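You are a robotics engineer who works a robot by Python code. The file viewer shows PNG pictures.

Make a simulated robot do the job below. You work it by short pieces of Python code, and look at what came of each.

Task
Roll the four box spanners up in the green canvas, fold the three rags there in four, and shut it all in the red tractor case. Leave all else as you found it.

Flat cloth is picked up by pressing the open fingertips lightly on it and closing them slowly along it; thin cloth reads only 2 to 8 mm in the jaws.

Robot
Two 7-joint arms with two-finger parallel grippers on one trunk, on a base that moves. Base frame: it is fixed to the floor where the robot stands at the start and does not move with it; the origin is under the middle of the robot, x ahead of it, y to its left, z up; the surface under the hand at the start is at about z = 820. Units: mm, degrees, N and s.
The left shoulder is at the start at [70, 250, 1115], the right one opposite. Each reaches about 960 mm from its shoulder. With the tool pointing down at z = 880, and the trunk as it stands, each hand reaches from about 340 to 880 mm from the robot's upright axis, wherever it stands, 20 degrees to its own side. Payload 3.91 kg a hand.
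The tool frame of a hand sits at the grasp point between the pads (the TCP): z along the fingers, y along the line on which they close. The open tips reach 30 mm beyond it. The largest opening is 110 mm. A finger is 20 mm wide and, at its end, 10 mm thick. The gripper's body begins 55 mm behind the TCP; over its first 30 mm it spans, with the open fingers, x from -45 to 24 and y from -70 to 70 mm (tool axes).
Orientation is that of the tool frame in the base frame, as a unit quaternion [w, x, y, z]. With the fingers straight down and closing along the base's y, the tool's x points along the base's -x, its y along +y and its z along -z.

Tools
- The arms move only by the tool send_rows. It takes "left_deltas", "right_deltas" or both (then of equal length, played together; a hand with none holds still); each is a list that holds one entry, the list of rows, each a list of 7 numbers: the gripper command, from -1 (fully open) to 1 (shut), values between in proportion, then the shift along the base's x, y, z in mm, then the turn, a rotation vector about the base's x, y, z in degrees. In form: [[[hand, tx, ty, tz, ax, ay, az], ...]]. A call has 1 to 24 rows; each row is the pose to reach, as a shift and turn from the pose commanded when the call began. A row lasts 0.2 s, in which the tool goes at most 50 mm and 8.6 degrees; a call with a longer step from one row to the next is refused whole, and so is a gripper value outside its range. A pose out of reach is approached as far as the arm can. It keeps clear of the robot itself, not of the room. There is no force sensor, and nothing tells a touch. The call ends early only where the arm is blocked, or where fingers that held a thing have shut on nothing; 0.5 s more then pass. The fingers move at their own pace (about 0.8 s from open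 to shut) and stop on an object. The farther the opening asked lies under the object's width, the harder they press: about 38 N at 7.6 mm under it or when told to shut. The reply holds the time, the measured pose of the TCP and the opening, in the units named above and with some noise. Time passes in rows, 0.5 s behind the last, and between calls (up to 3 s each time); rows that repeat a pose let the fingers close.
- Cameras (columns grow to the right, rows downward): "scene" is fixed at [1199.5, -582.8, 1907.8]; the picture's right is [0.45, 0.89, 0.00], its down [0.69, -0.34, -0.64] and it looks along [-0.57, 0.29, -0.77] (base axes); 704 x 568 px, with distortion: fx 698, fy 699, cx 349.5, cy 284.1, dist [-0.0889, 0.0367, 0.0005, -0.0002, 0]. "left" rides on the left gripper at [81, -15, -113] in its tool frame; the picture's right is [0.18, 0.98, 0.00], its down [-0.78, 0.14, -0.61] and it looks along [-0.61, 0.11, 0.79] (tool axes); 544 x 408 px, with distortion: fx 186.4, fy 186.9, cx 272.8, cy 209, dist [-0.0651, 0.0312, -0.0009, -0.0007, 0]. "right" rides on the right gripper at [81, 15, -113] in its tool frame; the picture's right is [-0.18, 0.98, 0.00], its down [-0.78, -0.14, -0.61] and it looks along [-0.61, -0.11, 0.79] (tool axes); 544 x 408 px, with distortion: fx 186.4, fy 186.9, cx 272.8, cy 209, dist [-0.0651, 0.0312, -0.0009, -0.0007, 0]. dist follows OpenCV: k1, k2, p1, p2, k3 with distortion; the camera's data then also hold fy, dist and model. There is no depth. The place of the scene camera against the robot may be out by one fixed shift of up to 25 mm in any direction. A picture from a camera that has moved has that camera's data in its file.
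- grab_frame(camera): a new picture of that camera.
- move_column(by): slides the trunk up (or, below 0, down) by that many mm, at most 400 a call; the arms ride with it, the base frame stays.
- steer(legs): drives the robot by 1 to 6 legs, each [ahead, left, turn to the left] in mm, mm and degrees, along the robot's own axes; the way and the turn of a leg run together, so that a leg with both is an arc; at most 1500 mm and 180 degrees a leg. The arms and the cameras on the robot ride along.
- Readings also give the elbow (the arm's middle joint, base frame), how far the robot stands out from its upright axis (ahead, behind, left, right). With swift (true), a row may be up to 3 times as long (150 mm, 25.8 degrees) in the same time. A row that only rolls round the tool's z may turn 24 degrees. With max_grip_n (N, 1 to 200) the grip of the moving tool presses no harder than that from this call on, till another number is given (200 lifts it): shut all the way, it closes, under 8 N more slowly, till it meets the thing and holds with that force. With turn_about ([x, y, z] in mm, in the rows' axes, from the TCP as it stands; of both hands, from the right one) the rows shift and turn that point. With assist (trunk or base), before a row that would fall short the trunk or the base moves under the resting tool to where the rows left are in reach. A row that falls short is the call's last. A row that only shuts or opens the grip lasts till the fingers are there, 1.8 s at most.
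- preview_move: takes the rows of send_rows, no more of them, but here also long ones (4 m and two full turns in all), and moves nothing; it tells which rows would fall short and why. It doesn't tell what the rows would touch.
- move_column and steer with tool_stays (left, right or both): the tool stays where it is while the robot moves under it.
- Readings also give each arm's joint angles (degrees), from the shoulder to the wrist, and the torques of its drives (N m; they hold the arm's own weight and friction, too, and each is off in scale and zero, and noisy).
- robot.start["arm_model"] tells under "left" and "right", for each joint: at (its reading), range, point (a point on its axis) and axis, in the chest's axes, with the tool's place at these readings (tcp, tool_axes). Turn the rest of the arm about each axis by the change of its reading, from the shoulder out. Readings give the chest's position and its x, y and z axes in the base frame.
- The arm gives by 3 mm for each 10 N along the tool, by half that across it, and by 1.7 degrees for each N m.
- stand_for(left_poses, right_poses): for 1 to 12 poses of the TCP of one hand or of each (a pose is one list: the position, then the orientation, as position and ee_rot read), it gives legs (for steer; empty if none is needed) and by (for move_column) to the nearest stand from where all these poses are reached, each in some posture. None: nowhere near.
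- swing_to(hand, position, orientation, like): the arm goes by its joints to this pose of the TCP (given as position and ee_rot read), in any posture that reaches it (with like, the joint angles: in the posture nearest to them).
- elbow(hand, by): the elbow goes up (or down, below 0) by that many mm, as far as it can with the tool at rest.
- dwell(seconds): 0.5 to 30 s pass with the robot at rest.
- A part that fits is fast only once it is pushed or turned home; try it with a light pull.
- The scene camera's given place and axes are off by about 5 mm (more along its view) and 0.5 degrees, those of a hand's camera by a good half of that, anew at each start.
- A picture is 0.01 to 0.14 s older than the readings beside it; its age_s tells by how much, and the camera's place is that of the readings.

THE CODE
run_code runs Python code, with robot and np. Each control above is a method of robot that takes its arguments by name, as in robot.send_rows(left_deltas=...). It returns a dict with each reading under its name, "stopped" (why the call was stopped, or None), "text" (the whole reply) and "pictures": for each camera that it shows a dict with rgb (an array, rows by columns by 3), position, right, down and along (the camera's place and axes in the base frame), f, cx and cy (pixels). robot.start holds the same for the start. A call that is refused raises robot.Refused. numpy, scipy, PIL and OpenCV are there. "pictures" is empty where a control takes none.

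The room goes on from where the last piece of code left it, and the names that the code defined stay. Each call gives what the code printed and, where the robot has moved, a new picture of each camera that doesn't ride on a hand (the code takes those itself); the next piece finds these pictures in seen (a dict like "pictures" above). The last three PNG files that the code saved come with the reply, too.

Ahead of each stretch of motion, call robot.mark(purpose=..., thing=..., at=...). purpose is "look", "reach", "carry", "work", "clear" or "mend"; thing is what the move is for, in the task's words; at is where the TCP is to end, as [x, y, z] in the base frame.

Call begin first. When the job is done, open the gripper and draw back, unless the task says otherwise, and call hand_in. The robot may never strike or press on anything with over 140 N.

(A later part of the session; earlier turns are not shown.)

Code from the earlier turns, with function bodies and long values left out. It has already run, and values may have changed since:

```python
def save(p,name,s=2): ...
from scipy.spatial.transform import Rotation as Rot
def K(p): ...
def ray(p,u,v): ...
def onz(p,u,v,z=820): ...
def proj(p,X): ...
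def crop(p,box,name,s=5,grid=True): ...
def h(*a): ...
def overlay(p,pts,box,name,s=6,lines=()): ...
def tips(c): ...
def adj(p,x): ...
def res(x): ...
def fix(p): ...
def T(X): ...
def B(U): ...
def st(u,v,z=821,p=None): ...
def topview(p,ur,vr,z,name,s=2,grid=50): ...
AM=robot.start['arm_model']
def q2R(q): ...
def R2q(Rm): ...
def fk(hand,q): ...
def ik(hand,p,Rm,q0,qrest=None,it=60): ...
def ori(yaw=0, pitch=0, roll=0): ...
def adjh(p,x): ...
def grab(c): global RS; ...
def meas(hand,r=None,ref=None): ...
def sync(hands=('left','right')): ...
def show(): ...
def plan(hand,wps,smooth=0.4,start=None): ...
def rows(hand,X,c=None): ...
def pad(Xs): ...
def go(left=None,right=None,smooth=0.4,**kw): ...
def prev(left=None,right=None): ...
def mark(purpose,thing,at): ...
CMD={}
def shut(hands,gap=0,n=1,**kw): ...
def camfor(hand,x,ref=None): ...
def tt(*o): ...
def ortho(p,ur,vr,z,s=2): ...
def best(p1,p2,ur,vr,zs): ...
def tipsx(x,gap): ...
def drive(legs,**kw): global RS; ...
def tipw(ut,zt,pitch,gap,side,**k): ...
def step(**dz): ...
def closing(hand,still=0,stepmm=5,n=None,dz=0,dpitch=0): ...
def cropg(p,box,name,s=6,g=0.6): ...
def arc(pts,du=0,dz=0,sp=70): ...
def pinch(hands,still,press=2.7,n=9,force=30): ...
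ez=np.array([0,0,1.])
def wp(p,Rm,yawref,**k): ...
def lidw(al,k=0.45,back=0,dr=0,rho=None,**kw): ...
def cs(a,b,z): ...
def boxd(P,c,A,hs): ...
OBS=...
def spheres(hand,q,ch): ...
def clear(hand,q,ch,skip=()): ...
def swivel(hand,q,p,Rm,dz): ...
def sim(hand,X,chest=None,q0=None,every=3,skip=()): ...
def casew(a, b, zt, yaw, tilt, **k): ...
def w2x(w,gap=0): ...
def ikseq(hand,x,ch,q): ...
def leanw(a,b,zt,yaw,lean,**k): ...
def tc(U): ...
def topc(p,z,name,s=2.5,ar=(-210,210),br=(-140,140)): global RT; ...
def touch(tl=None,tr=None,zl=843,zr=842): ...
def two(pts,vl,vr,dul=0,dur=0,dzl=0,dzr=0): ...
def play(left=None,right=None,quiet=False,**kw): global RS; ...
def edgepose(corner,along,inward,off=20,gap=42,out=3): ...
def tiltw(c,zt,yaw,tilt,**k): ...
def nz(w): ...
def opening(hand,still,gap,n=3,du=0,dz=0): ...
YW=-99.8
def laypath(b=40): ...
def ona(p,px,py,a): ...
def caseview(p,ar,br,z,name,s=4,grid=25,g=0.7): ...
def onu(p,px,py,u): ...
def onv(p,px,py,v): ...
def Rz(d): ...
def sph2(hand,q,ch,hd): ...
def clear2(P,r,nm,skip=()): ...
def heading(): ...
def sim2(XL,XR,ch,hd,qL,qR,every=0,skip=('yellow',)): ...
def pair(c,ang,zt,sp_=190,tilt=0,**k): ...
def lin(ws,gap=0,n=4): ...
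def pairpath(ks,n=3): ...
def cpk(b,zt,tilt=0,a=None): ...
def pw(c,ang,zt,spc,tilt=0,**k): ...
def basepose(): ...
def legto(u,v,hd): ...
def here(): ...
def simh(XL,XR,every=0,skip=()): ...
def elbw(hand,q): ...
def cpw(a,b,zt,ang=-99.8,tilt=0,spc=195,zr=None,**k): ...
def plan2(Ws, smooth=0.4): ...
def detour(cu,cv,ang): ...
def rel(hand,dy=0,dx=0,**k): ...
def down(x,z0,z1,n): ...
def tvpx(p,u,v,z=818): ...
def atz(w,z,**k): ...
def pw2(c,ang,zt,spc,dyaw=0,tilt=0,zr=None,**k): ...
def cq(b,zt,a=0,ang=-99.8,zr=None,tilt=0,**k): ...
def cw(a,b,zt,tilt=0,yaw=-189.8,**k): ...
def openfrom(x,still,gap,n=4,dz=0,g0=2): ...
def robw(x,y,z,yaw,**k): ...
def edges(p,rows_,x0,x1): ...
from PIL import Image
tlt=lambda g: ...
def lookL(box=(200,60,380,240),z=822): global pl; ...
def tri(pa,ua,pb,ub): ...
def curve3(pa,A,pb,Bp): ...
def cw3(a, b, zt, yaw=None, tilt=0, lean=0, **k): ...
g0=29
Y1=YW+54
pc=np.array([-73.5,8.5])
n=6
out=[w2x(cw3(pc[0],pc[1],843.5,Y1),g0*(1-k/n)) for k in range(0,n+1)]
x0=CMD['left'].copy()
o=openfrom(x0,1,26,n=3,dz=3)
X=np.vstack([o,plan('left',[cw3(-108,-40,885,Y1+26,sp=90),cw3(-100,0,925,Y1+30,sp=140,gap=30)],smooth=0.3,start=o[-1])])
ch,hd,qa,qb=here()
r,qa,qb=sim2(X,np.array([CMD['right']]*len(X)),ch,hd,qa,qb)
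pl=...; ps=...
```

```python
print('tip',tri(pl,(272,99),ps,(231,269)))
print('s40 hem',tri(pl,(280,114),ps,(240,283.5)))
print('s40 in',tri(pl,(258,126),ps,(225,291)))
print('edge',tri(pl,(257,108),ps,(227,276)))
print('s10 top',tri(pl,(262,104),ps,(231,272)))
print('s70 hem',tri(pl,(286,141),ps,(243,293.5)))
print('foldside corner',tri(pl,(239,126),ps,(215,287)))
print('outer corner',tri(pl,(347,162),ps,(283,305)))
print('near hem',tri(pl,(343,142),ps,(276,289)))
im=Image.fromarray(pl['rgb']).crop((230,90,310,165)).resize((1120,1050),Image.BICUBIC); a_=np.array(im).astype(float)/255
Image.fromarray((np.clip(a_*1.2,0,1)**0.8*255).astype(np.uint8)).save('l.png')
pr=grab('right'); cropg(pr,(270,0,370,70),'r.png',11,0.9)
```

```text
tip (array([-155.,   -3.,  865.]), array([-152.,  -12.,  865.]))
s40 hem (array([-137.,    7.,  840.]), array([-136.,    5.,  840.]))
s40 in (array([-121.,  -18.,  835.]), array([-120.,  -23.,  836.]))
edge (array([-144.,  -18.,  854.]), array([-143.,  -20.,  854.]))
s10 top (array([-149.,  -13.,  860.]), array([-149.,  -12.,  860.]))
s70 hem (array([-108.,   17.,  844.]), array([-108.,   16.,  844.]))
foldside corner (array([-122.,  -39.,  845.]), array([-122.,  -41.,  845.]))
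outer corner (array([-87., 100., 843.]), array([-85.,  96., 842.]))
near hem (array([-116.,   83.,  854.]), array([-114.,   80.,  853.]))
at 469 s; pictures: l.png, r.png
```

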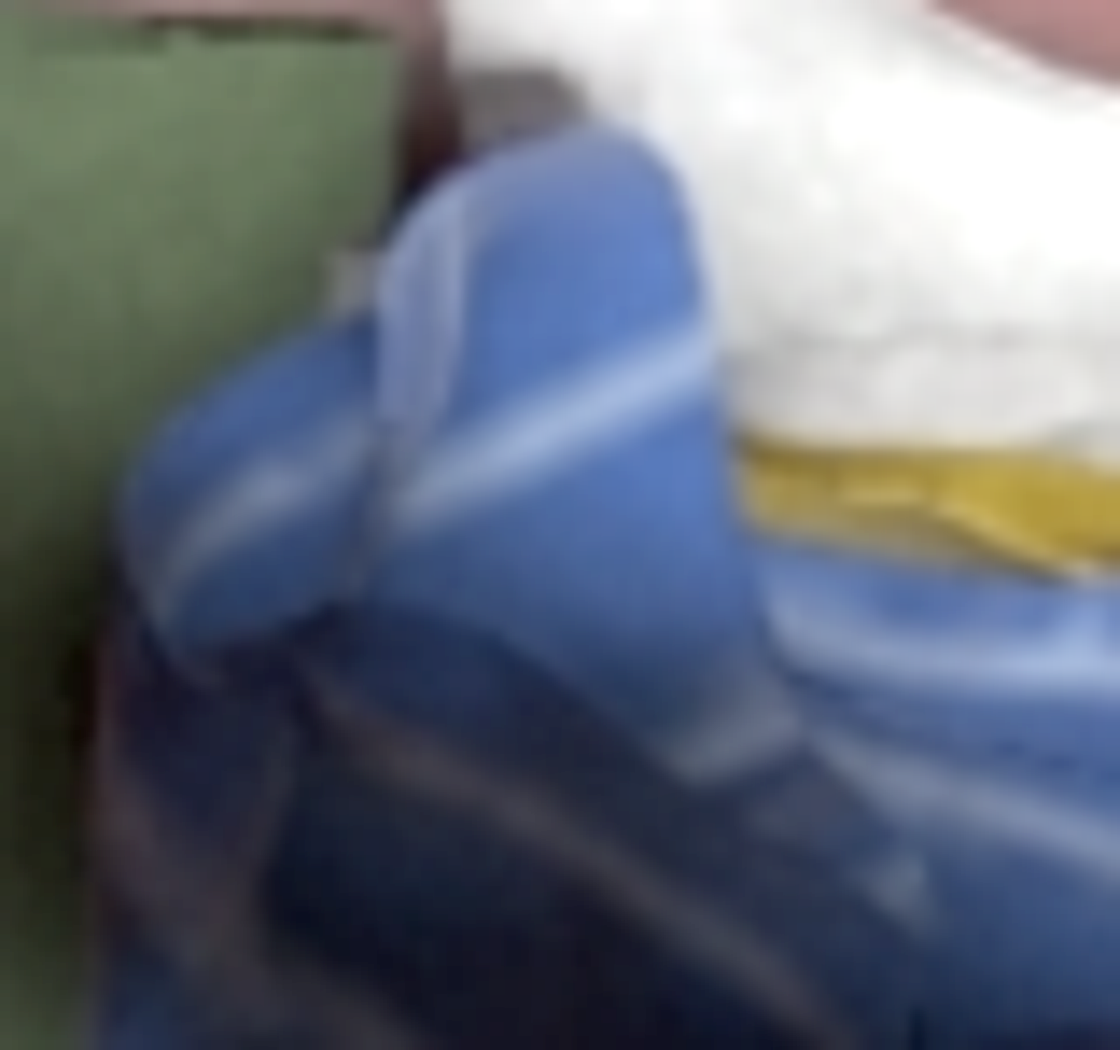

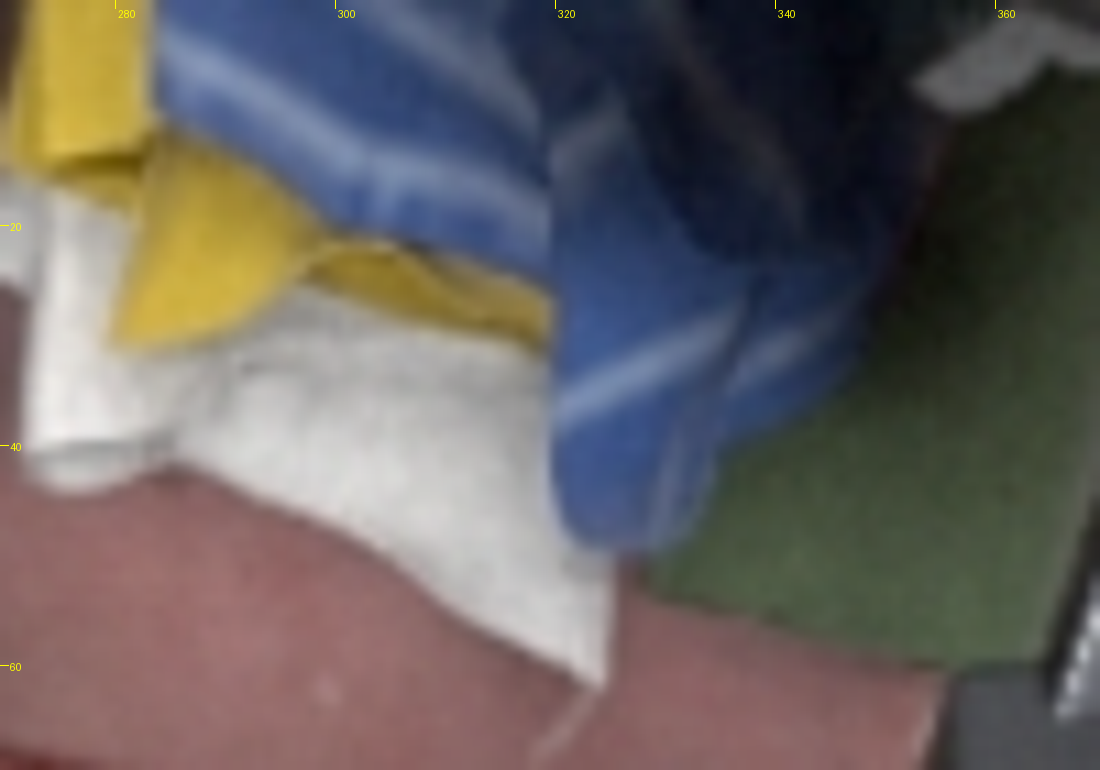

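```python
Y2=YW+64; g0=36; pc=np.array([-143,-9])
X=plan('left',[cw3(pc[0]+5,pc[1],900,Y2+3,sp=120,gap=g0),cw3(pc[0],pc[1],876,Y2,sp=70)],smooth=0.3)
X2=plan('left',[cw3(pc[0],pc[1],846,Y2,sp=70)],smooth=0.3,start=X[-1])
ch,hd,qa,qb=here(); r,qa,qb=sim2(np.vstack([X,X2]),np.array([CMD['right']]*len(X)),ch,hd,qa,qb); print(r, len(X))
if r['left'][0][0]>0 and r['self'][0]>20:
    mark('mend','blue rag',X2[-1])
    play(X,None)
    pl=grab('left'); cropg(pl,(210,100,350,220),'l.png',9,0.7); ps=grab('scene'); cropg(ps,(190,255,300,350),'s.png',10,0.7)
```

```text
{'left': [(3, 'wallN', 'body', 8), 0, 34], 'right': [(225, 'lid', 'body', 0), 0, 14], 'self': (107, 'wrist', 'body', 1)} 6
6 rows
left meas [ 400.3 -283.5  906.3  -35.7    0.1    0.1   33.8] cmd [ 399.6 -283.5  906.   -35.8    0.     0.    36. ] 
   q [63.6, 14.4, -97.5, 89.0, 64.0, -76.5, 88.3] elbow [ 582.2   26.1 1194.1] tq [19.65, -0.77, 9.12, 2.39, 0.02, -0.11, 0.1]
right meas [ 288.8 -178.1 1200.2 -169.9   -0.2   -0.2   29.9] cmd [ 288.7 -179.1 1200.  -170.     0.     0.    30. ] 
   q [110.5, 19.4, -104.1, 130.3, -79.7, 72.6, 52.4] elbow [ 102.7 -477.1 1500.1] tq [19.92, 1.45, 8.11, -1.78, -0.11, -0.2, 0.01]
t 470.7 chest [  54.8   81.  1370. ] base [76.9, 64.7, -63.1]
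at 471 s; pictures: scene, l.png, s.png
```

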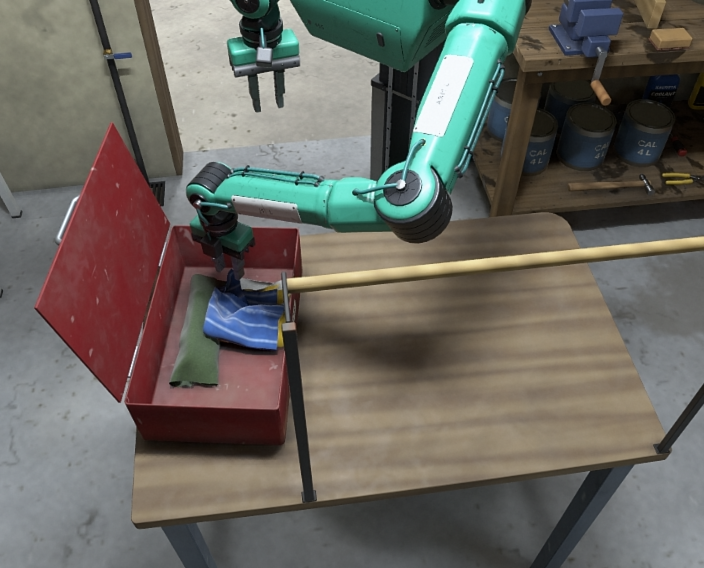

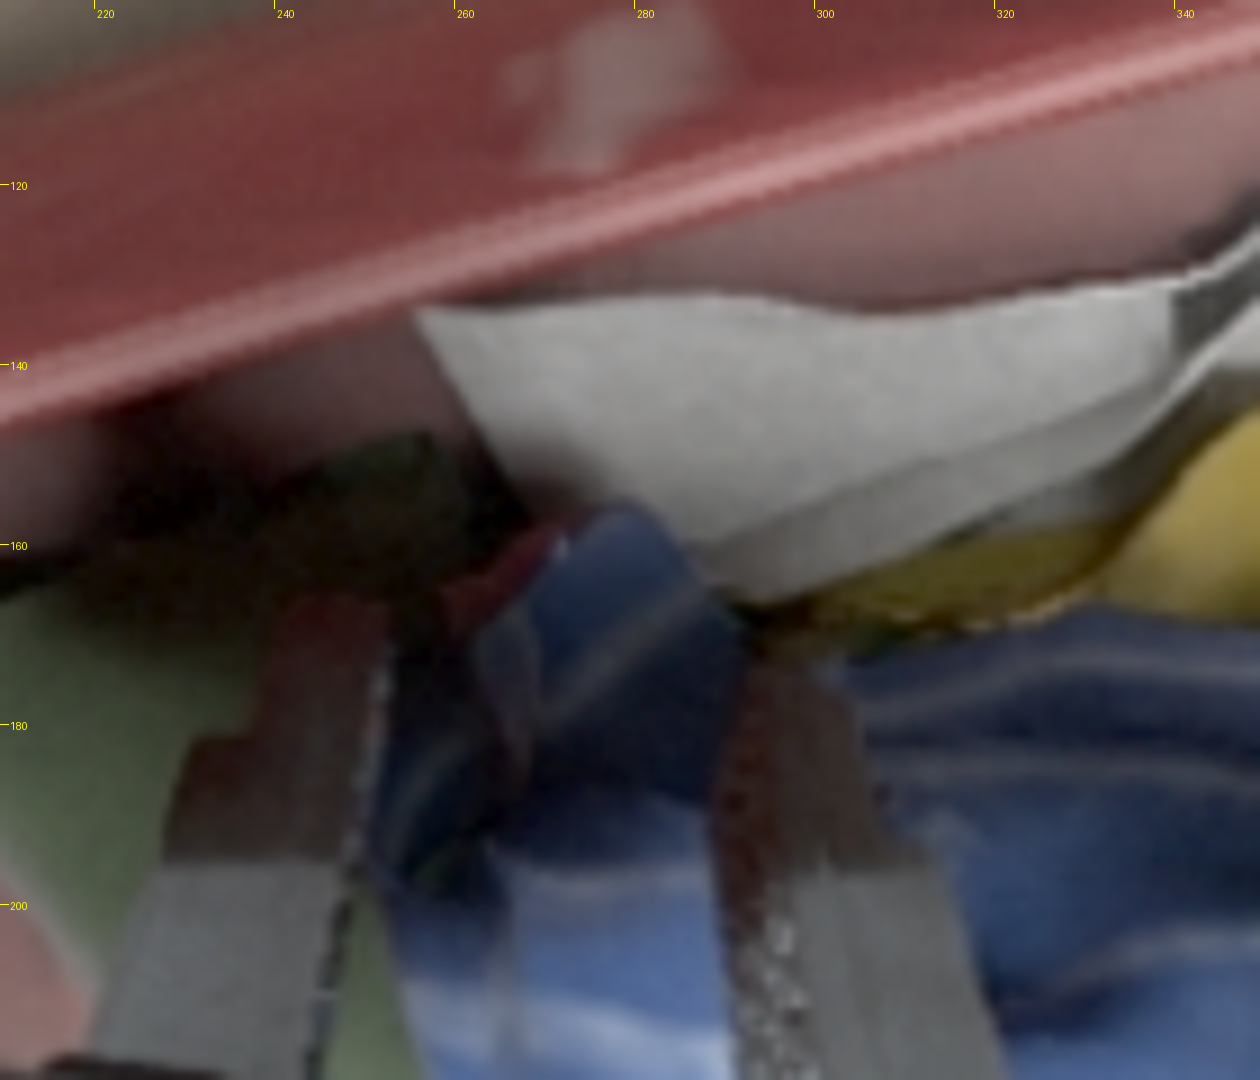

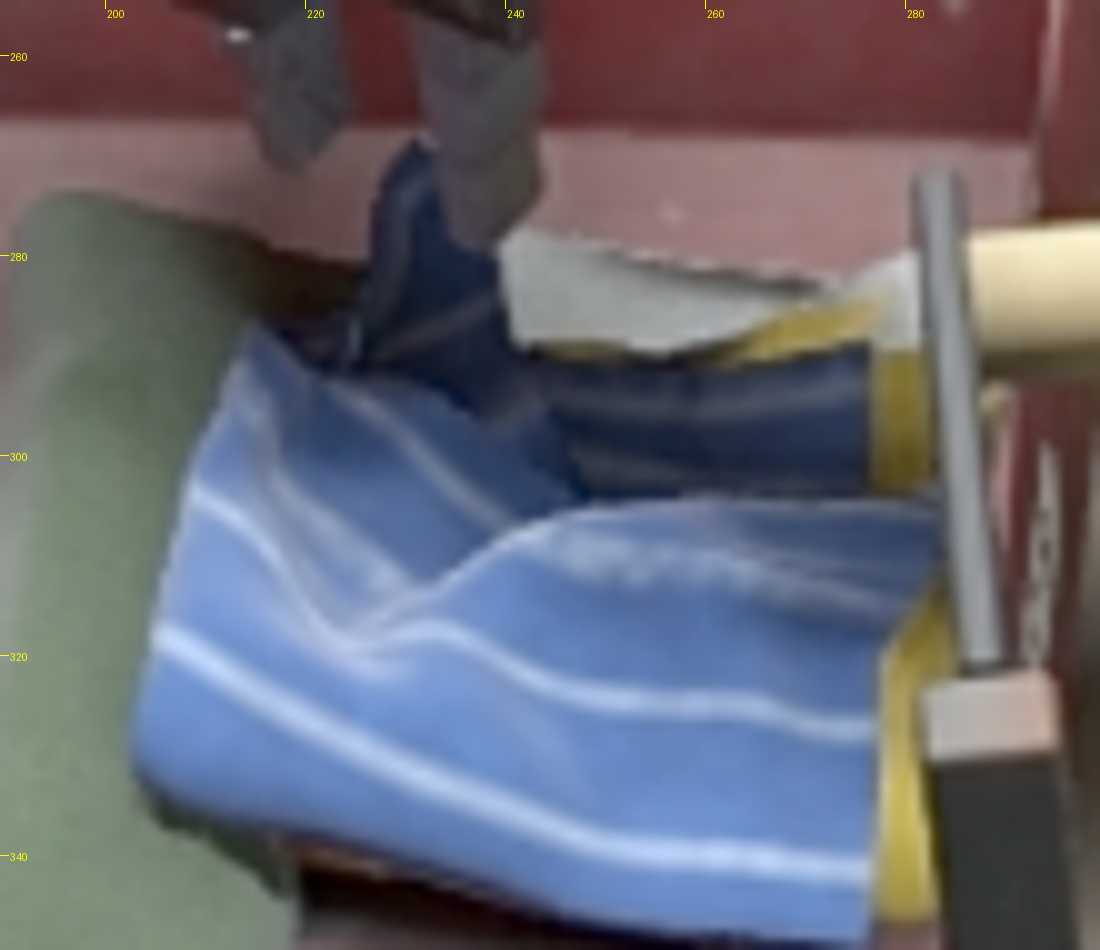

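```python
X=plan('left',[cw3(pc[0],pc[1],864,Y2,6,sp=60),cw3(pc[0],pc[1],848,Y2,8,sp=50)],smooth=0.2)
n=6
out=[w2x(cw3(pc[0],pc[1],848,Y2,8),g0*(1-k/n)) for k in range(1,n+1)]
X=np.vstack([X,out,out[-1:]])
ch,hd,qa,qb=here(); r,qa,qb=sim2(X,np.array([CMD['right']]*len(X)),ch,hd,qa,qb); print(r, len(X))
if r['left'][0][0]>8 and r['self'][0]>20:
    play(X,None,max_grip_n=25)
    X=plan('left',[cw3(-138,5,860,Y2-10,8,sp=50),cw3(-126,35,862,Y2-32,5,sp=60)],smooth=0.3)
    ch,hd,qa,qb=here(); r,qa,qb=sim2(X,np.array([CMD['right']]*len(X)),ch,hd,qa,qb); print(r, len(X))
    if r['left'][0][0]>8: play(X,None)
    pl=grab('left'); cropg(pl,(170,70,390,240),'l.png',6,0.65); ps=grab('scene'); cropg(ps,(190,265,300,360),'s.png',10,0.7)
```

```text
{'left': [(15, 'wallN', 'body', 2), 0, 37], 'right': [(225, 'lid', 'body', 0), 0, 14], 'self': (134, 'wrist', 'body', 0)} 11
11 rows
left meas [ 404.2 -284.4  877.7  -35.7    7.7    1.3    1.9] cmd [ 403.7 -284.2  877.7  -35.9    7.9    1.4    0. ] 
   q [60.1, 15.0, -95.0, 83.2, 69.5, -72.5, 80.0] elbow [ 576.3   36.8 1173.3] tq [20.29, 0.14, 8.39, 3.53, 0.03, -0.09, 0.17]
right meas [ 288.9 -178.2 1200.2 -169.9   -0.2   -0.2   29.9] cmd [ 288.7 -179.1 1200.  -170.     0.     0.    30. ] 
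   q [110.6, 19.4, -104.1, 130.3, -79.7, 72.6, 52.3] elbow [ 102.7 -477.1 1500.1] tq [19.63, 1.46, 8.09, -1.82, -0.14, -0.2, 0.02]
t 473.9 chest [  54.8   81.  1370. ] base [76.9, 64.7, -63.1]
{'left': [(15, 'wallN', 'body', 0), 0, 38], 'right': [(225, 'lid', 'body', 0), 0, 14], 'self': (151, 'wrist', 'body', 5)} 7
7 rows
left meas [ 426.9 -243.   891.1  -67.9    5.     1.2    1.9] cmd [ 426.4 -243.5  891.9  -67.8    4.9    0.9    0. ] 
   q [64.0, 21.1, -99.7, 91.8, 69.0, -71.3, 52.0] elbow [ 606.8   65.  1201. ] tq [20.27, 0.51, 8.72, 2.5, 0.14, -0.15, 0.07]
right meas [ 289.1 -177.8 1200.3 -169.9   -0.2   -0.2   29.9] cmd [ 288.7 -179.1 1200.  -170.     0.     0.    30. ] 
   q [110.6, 19.4, -104.1, 130.3, -79.7, 72.6, 52.3] elbow [ 102.7 -477.1 1500.1] tq [19.47, 1.41, 8.0, -1.8, -0.12, -0.17, 0.04]
t 475.8 chest [  55.    81.5 1369.8] base [76.9, 64.7, -63.1]
at 478 s; pictures: scene, l.png, s.png
```

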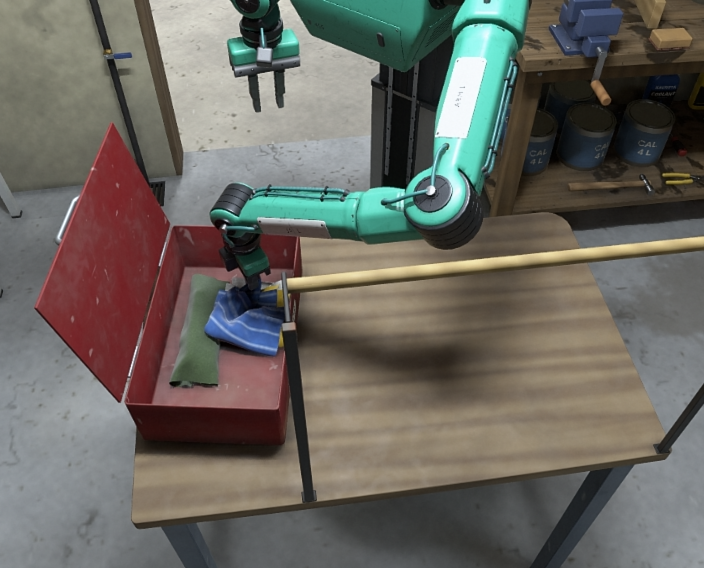

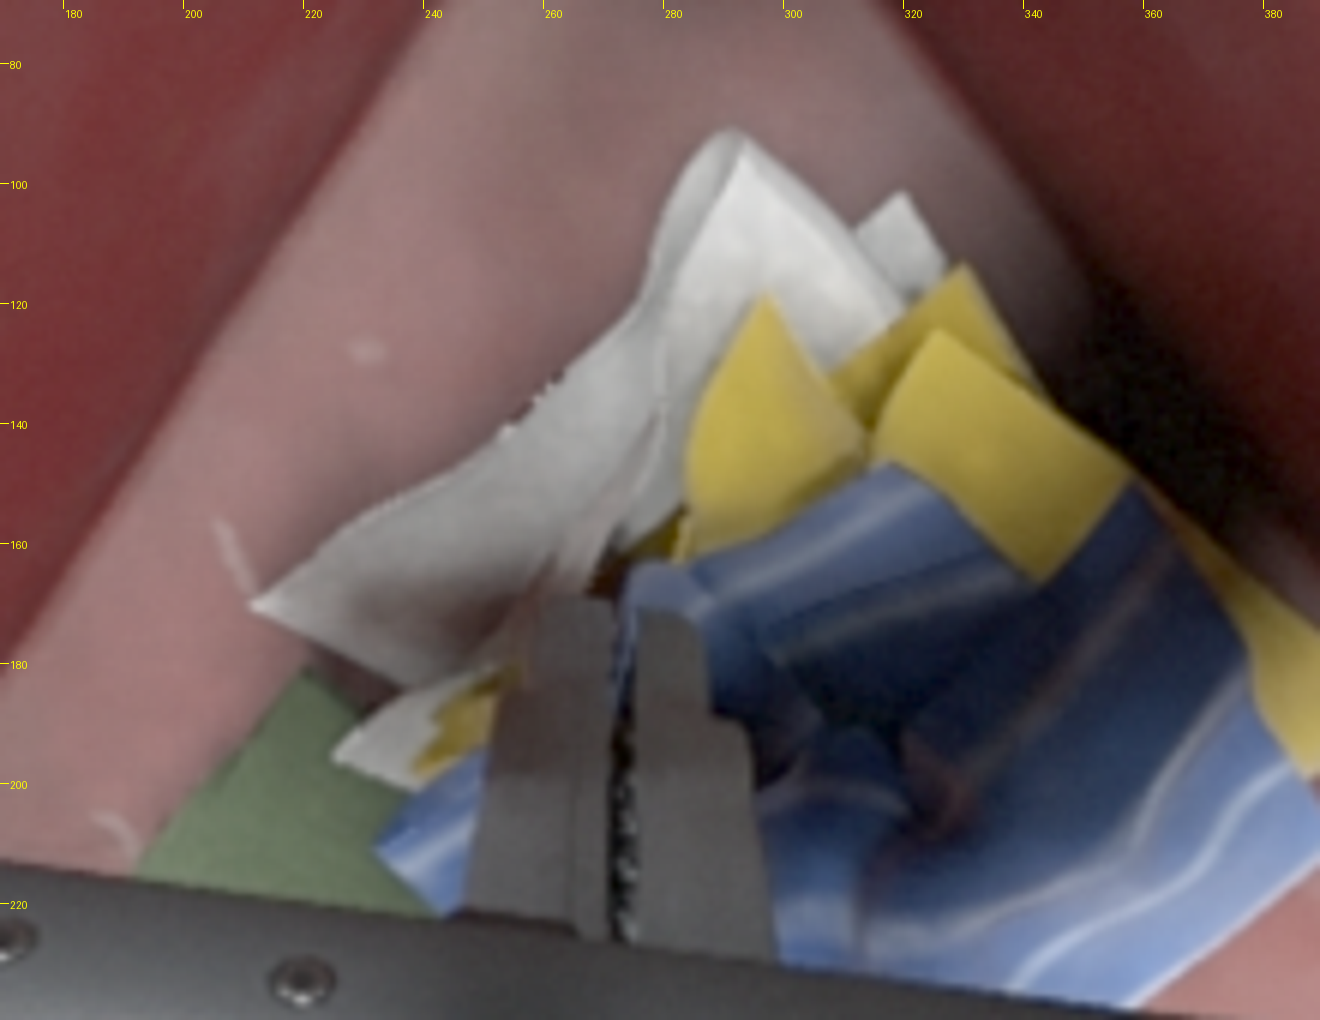

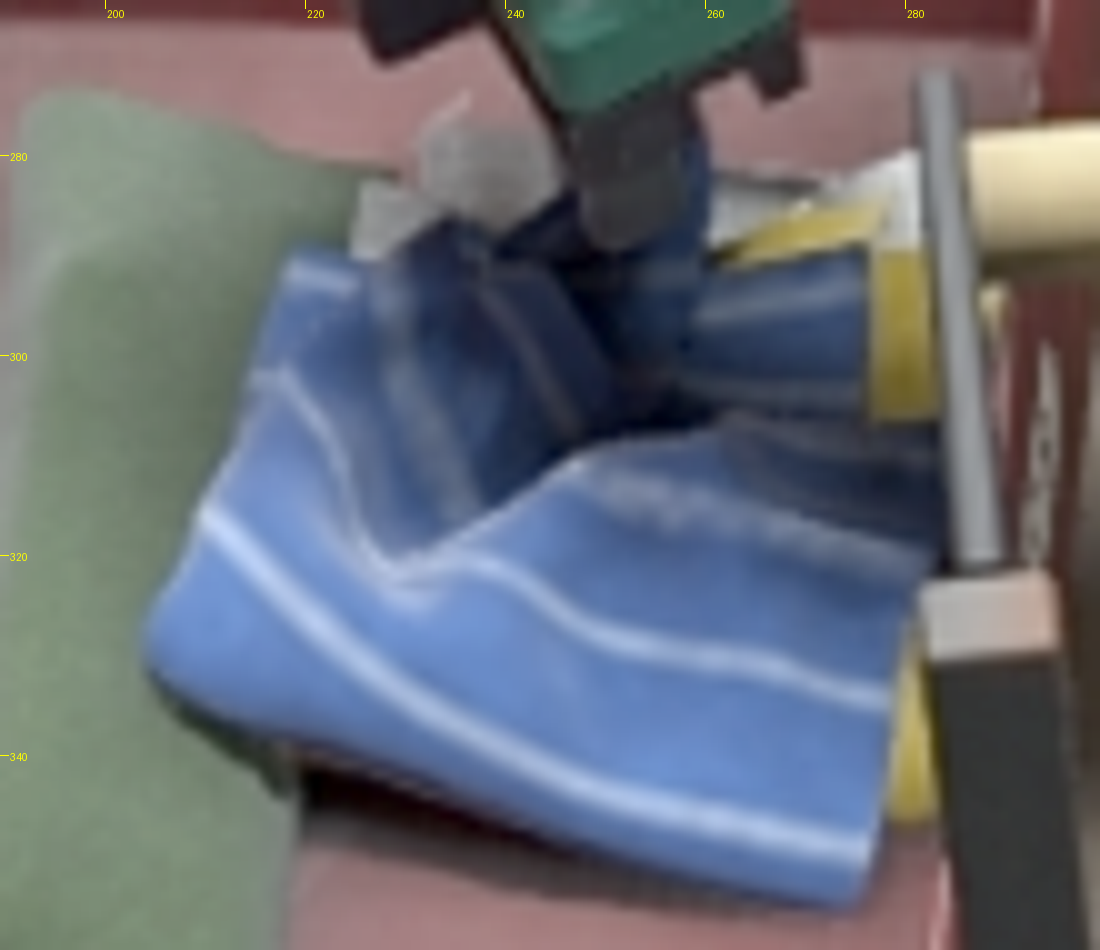

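```python
XL=plan('left',[cw3(-105,45,930,YW+20,0,sp=120),cw3(-70,55,1080,YW,0,sp=200),dict(u=505,v=-190,z=1335,yaw=-110,pitch=0,roll=0,sp=220)],smooth=0.4)
XR=plan('right',[dict(u=265,v=-290,z=1230,yaw=-135,gap=40,t=2.0)],smooth=0.4)
ch,hd,qa,qb=here(); r,qa,qb=sim2(XL,XR,ch,hd,qa,qb,every=3); print(r, len(XL),len(XR))
print(list(OBS.keys()) if isinstance(OBS,dict) else OBS)
```

```text
0  l [  64.   21. -100.   92.   69.  -71.   51.] e0 (24, 'wallN', 'body') r [ 110.   21. -105.  130.  -80.   73.   50.] e0 (222, 'lid', 'body') 147
3  l [  71.   24. -100.   99.   70.  -76.   43.] e0 (75, 'rod', 'elbow') r [ 110.   26. -104.  130.  -79.   74.   35.] e0 (196, 'lid', 'body') 106
6  l [ 82.  28. -95. 105.  80. -83.  27.] e0 (56, 'rod', 'elbow') r [ 110.   31. -104.  130.  -78.   77.   19.] e0 (172, 'lid', 'body') 55
9  l [ 92.  33. -89. 109.  92. -92.  17.] e0 (76, 'rod', 'elbow') r [ 110.   37. -104.  129.  -78.   79.    3.] e0 (153, 'lid', 'body') 74
12  l [ 101.   35.  -82.  108.  103. -101.   10.] e0 (117, 'rod', 'elbow') r [ 110.   38. -104.  128.  -77.   80.   -2.] e0 (148, 'lid', 'body') 97
14  l [ 102.   35.  -81.  107.  104. -102.    9.] e0 (122, 'rod', 'elbow') r [ 110.   38. -104.  128.  -77.   80.   -2.] e0 (148, 'lid', 'body') 103
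{'left': [(24, 'wallN', 'body', 0), 0, 13], 'right': [(148, 'lid', 'body', 11), 0, 14], 'self': (51, 'wrist', 'cam', 7)} 15 12
['lid', 'wallL', 'wallR', 'wallF', 'wallN', 'rod', 'postR', 'postL', 'brR', 'brL']
at 478 s; pictures: none, as the robot has not moved
```

```python
mark('mend','blue rag',XL[-1])
play(XL,XR)
ps=grab('scene'); cropg(ps,(170,60,400,420),'s.png',4,0.8); pl=grab('left'); save(pl,'l.png'); pr=grab('right'); save(pr,'r.png')
```

```text
15 rows
left meas [ 506.4 -190.7 1335.5 -110.2   -0.2    0.2    1.9] cmd [ 505. -190. 1335. -110.    0.    0.    0.] 
   q [102.4, 35.3, -81.0, 107.8, 104.7, -102.3, 9.2] elbow [ 662.   136.3 1445. ] tq [19.25, 0.09, 9.17, -2.82, -0.04, -0.09, 0.11]
right meas [ 264.9 -289.  1229.8 -135.    -0.2    0.1   38.9] cmd [ 265. -290. 1230. -135.    0.    0.   40.] 
   q [110.9, 38.0, -103.0, 129.1, -77.4, 79.8, -1.3] elbow [ -17.2 -522.9 1482.1] tq [19.64, -1.18, 8.41, -1.79, -0.12, -0.2, 0.06]
t 481.5 chest [  54.7   81.  1369.3] base [76.9, 64.7, -63.1]
at 484 s; pictures: scene, s.png, l.png, r.png
```

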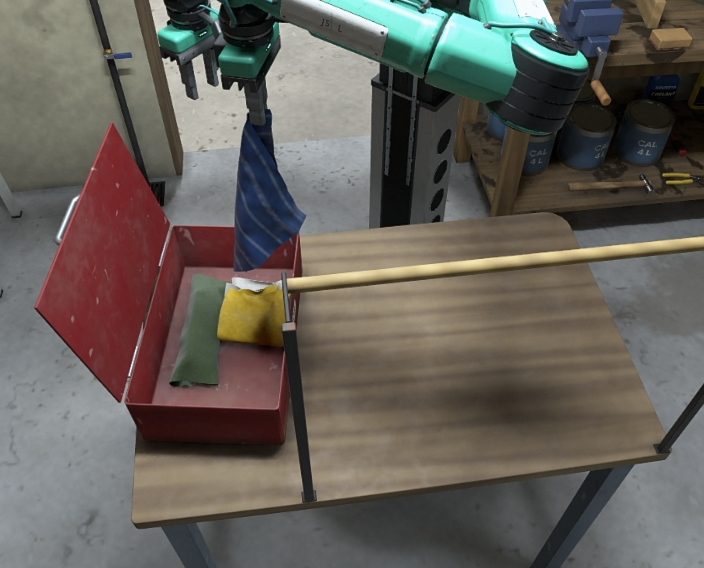

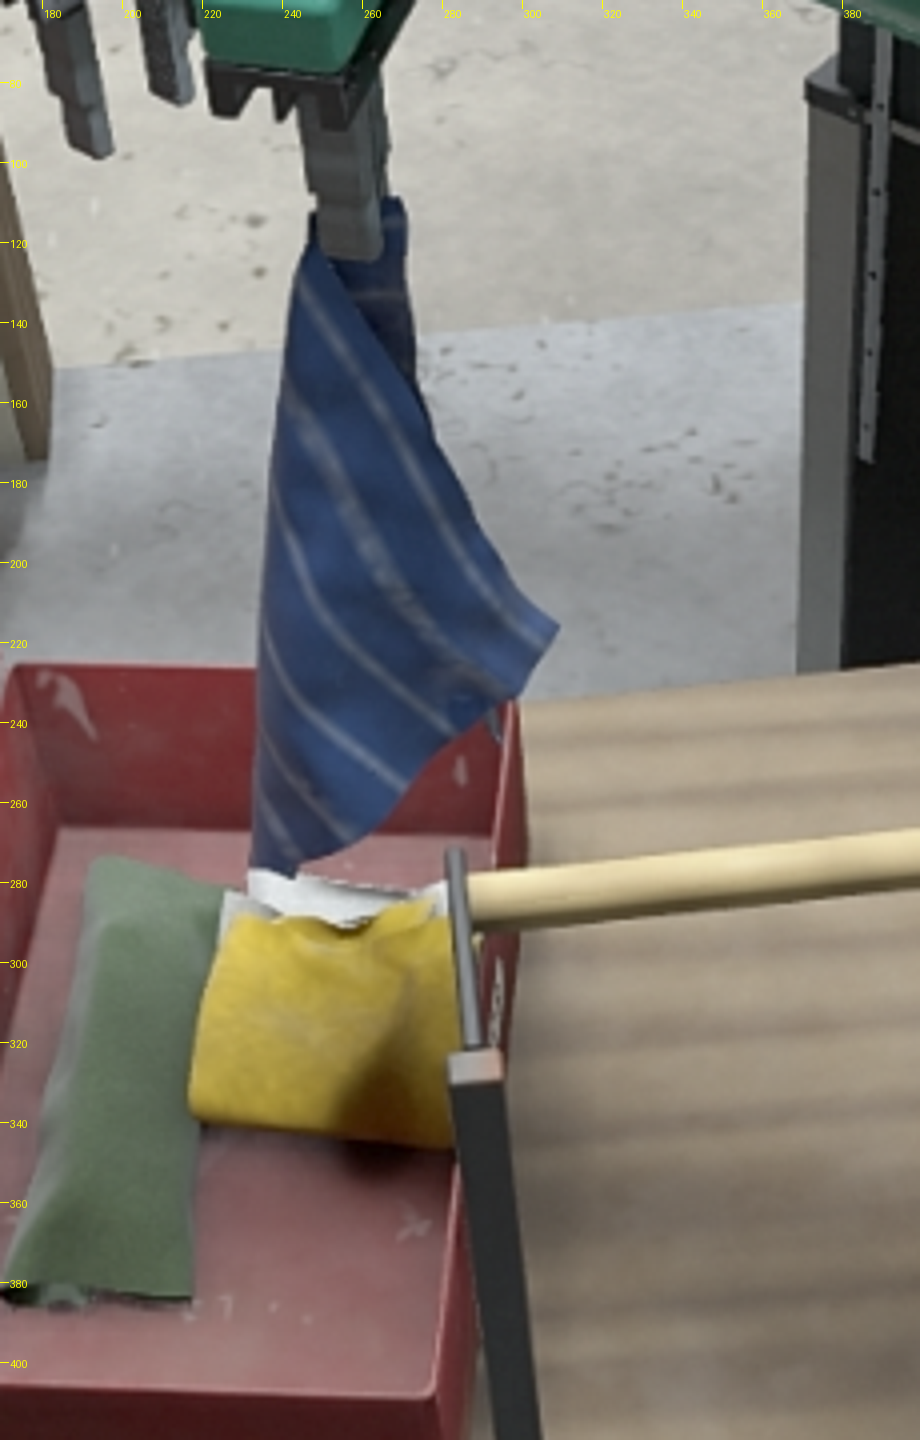

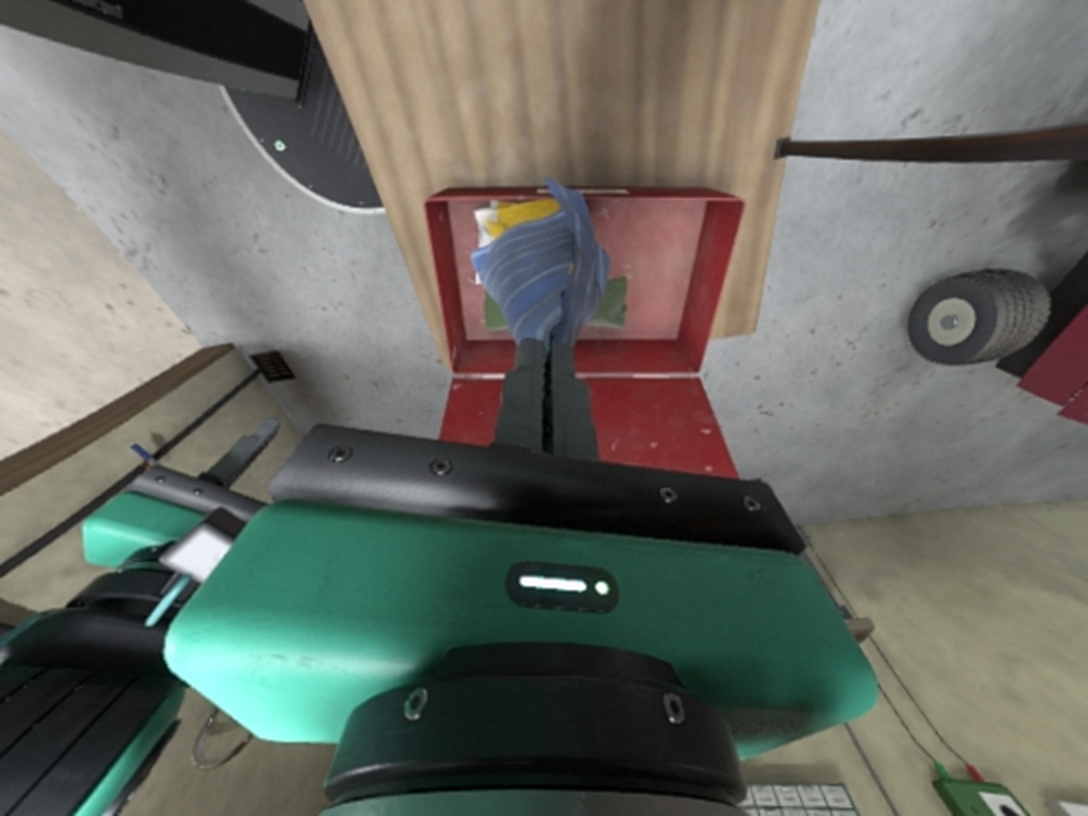

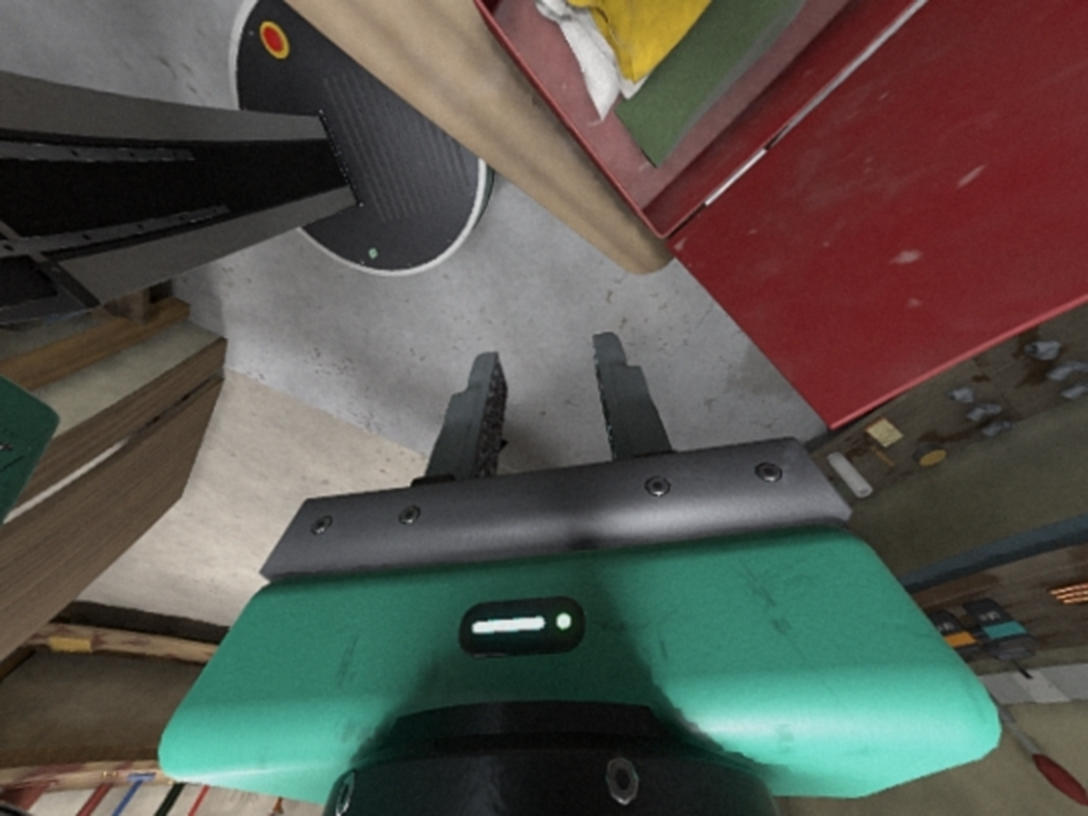

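```python
def triT(pa,ua,pb,ub):
    o1,d1=ray(pa,*ua); o2,d2=ray(pb,*ub)
    t=np.linalg.lstsq(np.array([d1,-d2]).T,o2-o1,rcond=None)[0]
    p1=T(o1+d1*t[0]); p2=T(o2+d2*t[1]); return p1, round(float(np.linalg.norm(p1-p2)),1)
cropg(pl,(225,80,320,185),'l.png',10,0.9)
print(triT(pl,(272,89),ps,(309.5,216)))
print(triT(pl,(285,95),ps,(299,233)))
print(triT(pl,(236.5,127),ps,(295,245)))
print(AM['left']['range'])
```

```text
(array([ 516.7, -138.9, 1112.9]), 7.4)
(array([ 536.2, -152.5, 1095.6]), 1.6)
(array([ 416.2, -213. ,  977.7]), 61.6)
[[-66.0, 170.0], [-23.0, 147.0], [-147.0, 147.0], [2.0, 144.0], [-164.0, 164.0], [-115.0, 115.0], [-172.0, 172.0]]
at 484 s; pictures: l.png
```

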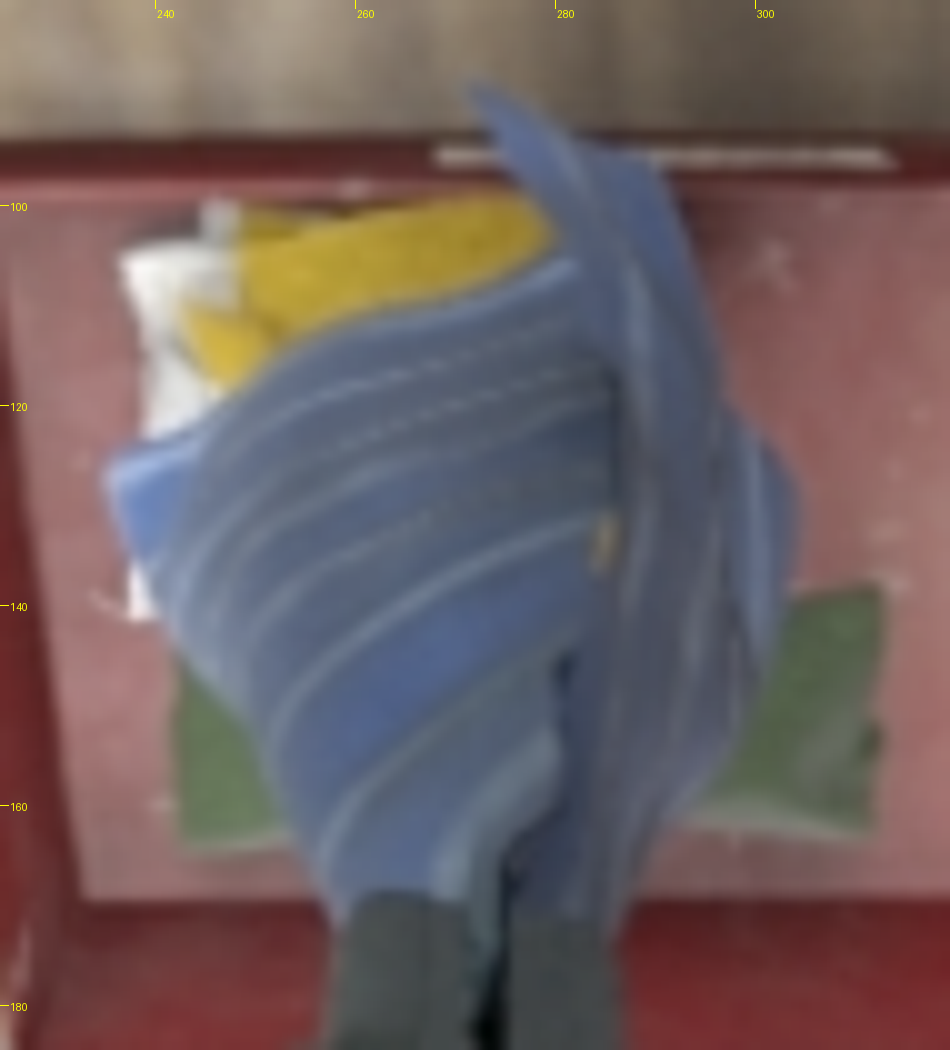

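```python
leg=legto(44,221,0); print(leg)
mark('mend','blue rag',np.array([560,342,1335]))
drive([leg]); print(basepose()); show()
ps=grab('scene'); cropg(ps,(480,0,704,330),'s.png',4,0.8); pl=grab('left'); cropg(pl,(215,70,330,185),'l.png',9,0.9)
```

```text
[-60, 125, 44.5]
(np.float64(39.78737036285008), np.float64(217.55372936267813), 1.2000000000000028)
left meas [ 557.2  350.4 1335.   -64.5   -0.2    0.2    1.9] cmd [ 557.2  350.4 1335.   -64.5   -0.2    0.2    0. ] 
   q [102.3, 35.4, -80.9, 108.0, 104.5, -102.1, 9.2] elbow [ 431.6  692.9 1445.1] tq [19.77, 1.27, 9.65, -2.46, 0.05, -0.14, 0.13]
right meas [ 458.8  109.6 1230.2  -89.4    0.    -0.    38.9] cmd [ 458.8  109.6 1230.2  -89.4    0.    -0.    40. ] 
   q [111.0, 37.9, -103.0, 129.0, -77.2, 80.0, -1.3] elbow [ 429.4 -254.2 1483. ] tq [19.7, -0.76, 8.69, -1.84, -0.15, -0.33, 0.08]
t 487.4 chest [  47.6  217.1 1369.2] base [107.1, 193.5, -17.4]
at 489 s; pictures: scene, s.png, l.png
```

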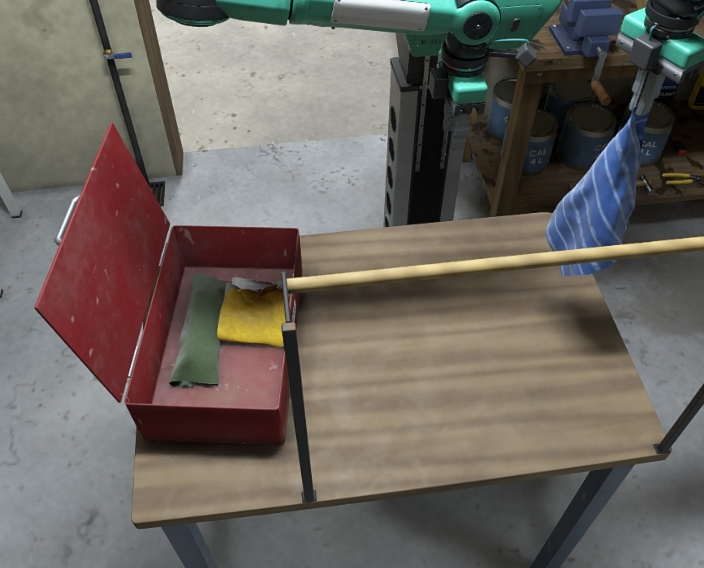

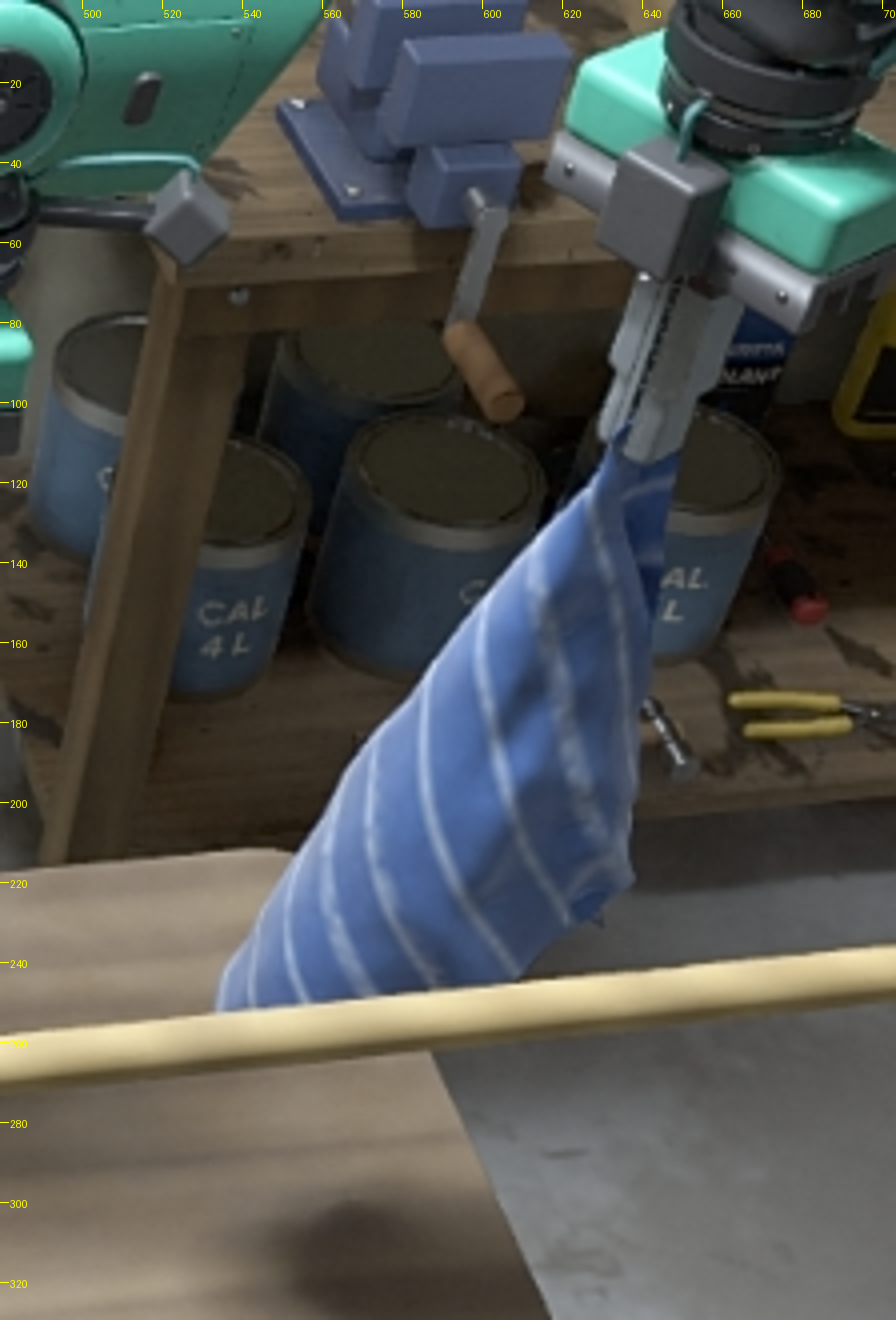

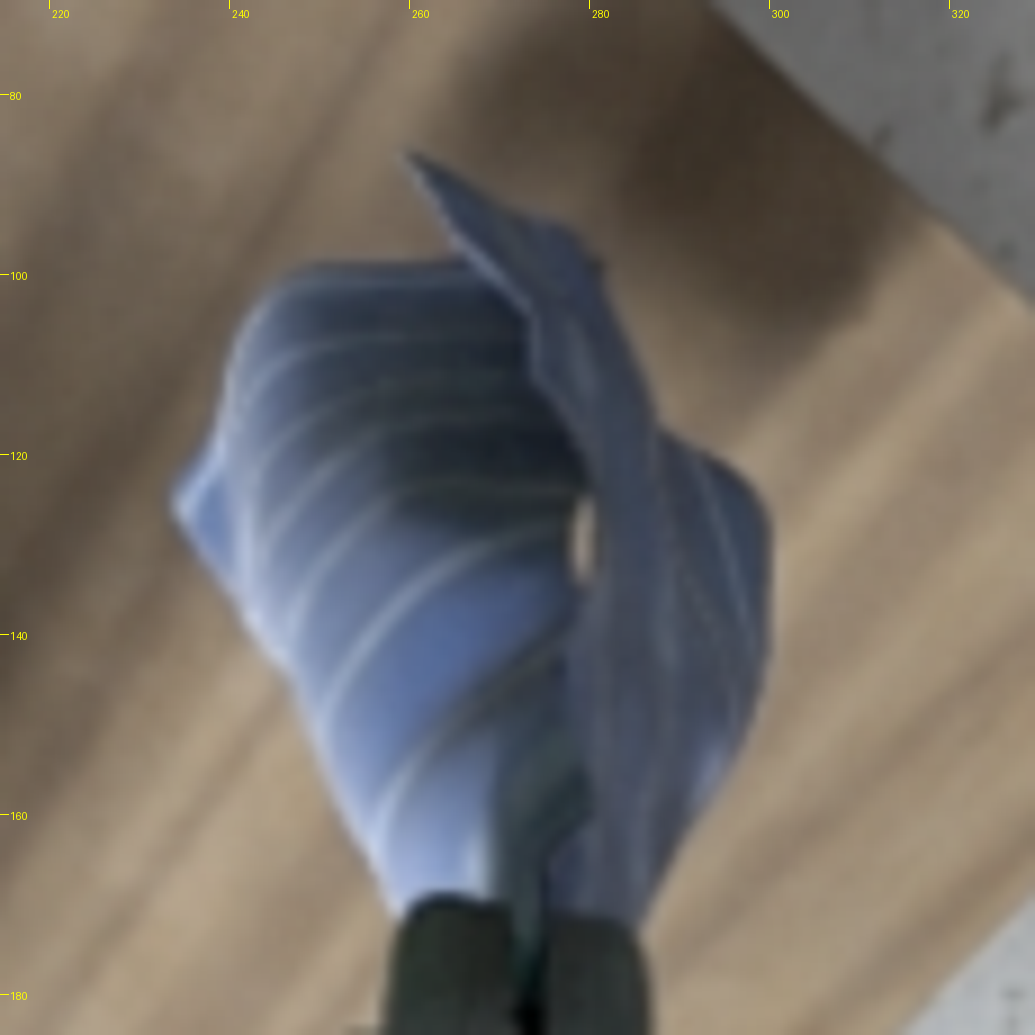

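```python
def leanw(tip,az,lean,yaw=None,**k):
    """fingertip centre at tip (table frame); body leans toward azimuth az by lean degrees; closing axis horizontal; camera on the upper side"""
    yaw=az if yaw is None else yaw
    d=np.array([np.cos(np.radians(az)),np.sin(np.radians(az)),0]); Rm=Rot.from_rotvec(np.cross(ez,d)*np.radians(lean)).as_matrix()@ori(yaw)
    return wp(np.array(tip,float)-30*Rm[:,2],Rm,yaw,**k)
XL=plan('left',[dict(u=545,v=335,z=1335,yaw=10,pitch=0,roll=0,t=2.2)],smooth=0.6)
XR=plan('right',[leanw([490,215,1165],-95,55,gap=40,t=2.2)],smooth=0.6)
print(XR[-1].round(1))
ch,hd,qa,qb=here(); r,qa,qb=sim2(XL,XR,ch,hd,qa,qb,every=3); print(r, len(XL),len(XR))
XR2=plan('right',[leanw([505,310,1112],-95,55)],start=XR[-1])
r,qa,qb=sim2(XL[-1:],XR2,ch,hd,qa,qb,every=3); print(r)
```

```text
[ 487.9  190.5 1182.2  -92.9   -4.1   54.9   40. ]
0  l [ 102.   35.  -81.  107.  104. -102.   10.] e0 (198, 'rod', 'body') r [ 110.   38. -103.  129.  -78.   79.   -2.] e0 (268, 'rod', 'body') 102
3  l [ 103.   35.  -82.  108.  105. -101.   26.] e0 (199, 'brL', 'body') r [ 106.   42. -101.  130.  -81.   70.   -3.] e0 (250, 'lid', 'elbow') 100
6  l [ 104.   35.  -84.  108.  106. -100.   47.] e0 (207, 'brL', 'body') r [  99.   47. -100.  130.  -86.   56.   -4.] e0 (205, 'lid', 'elbow') 110
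9  l [106.  34. -86. 108. 107. -98.  68.] e0 (217, 'rod', 'box') r [ 91.  50. -99. 130. -90.  41.  -7.] e0 (163, 'lid', 'elbow') 121
12  l [107.  34. -87. 109. 108. -97.  84.] e0 (219, 'rod', 'box') r [ 85.  51. -98. 129. -92.  29. -10.] e0 (134, 'lid', 'elbow') 133
13  l [107.  34. -87. 109. 108. -97.  85.] e0 (219, 'rod', 'box') r [ 84.  51. -98. 129. -92.  28. -11.] e0 (132, 'lid', 'elbow') 134
{'left': [(198, 'rod', 'body', 0), 0, 13], 'right': [(132, 'lid', 'elbow', 13), 0, 14], 'self': (100, 'body', 'cam', 2)} 14 14
0  l [107.  34. -87. 109. 108. -97.  85.] e0 (219, 'rod', 'box') r [ 84.  49. -98. 128. -94.  28.  -8.] e0 (136, 'lid', 'elbow') 128
3  l [107.  34. -87. 109. 108. -97.  85.] e0 (219, 'rod', 'box') r [  78.   35.  -99.  119. -111.   27.    6.] e0 (182, 'lid', 'elbow') 108
4  l [107.  34. -87. 109. 108. -97.  85.] e0 (219, 'rod', 'box') r [  78.   35.  -99.  119. -111.   27.    6.] e0 (184, 'lid', 'elbow') 108
{'left': [(219, 'rod', 'box', 0), 0, 18], 'right': [(136, 'lid', 'elbow', 0), 0, 16], 'self': (106, 'body', 'cam', 2)}
at 489 s; pictures: none, as the robot has not moved
```

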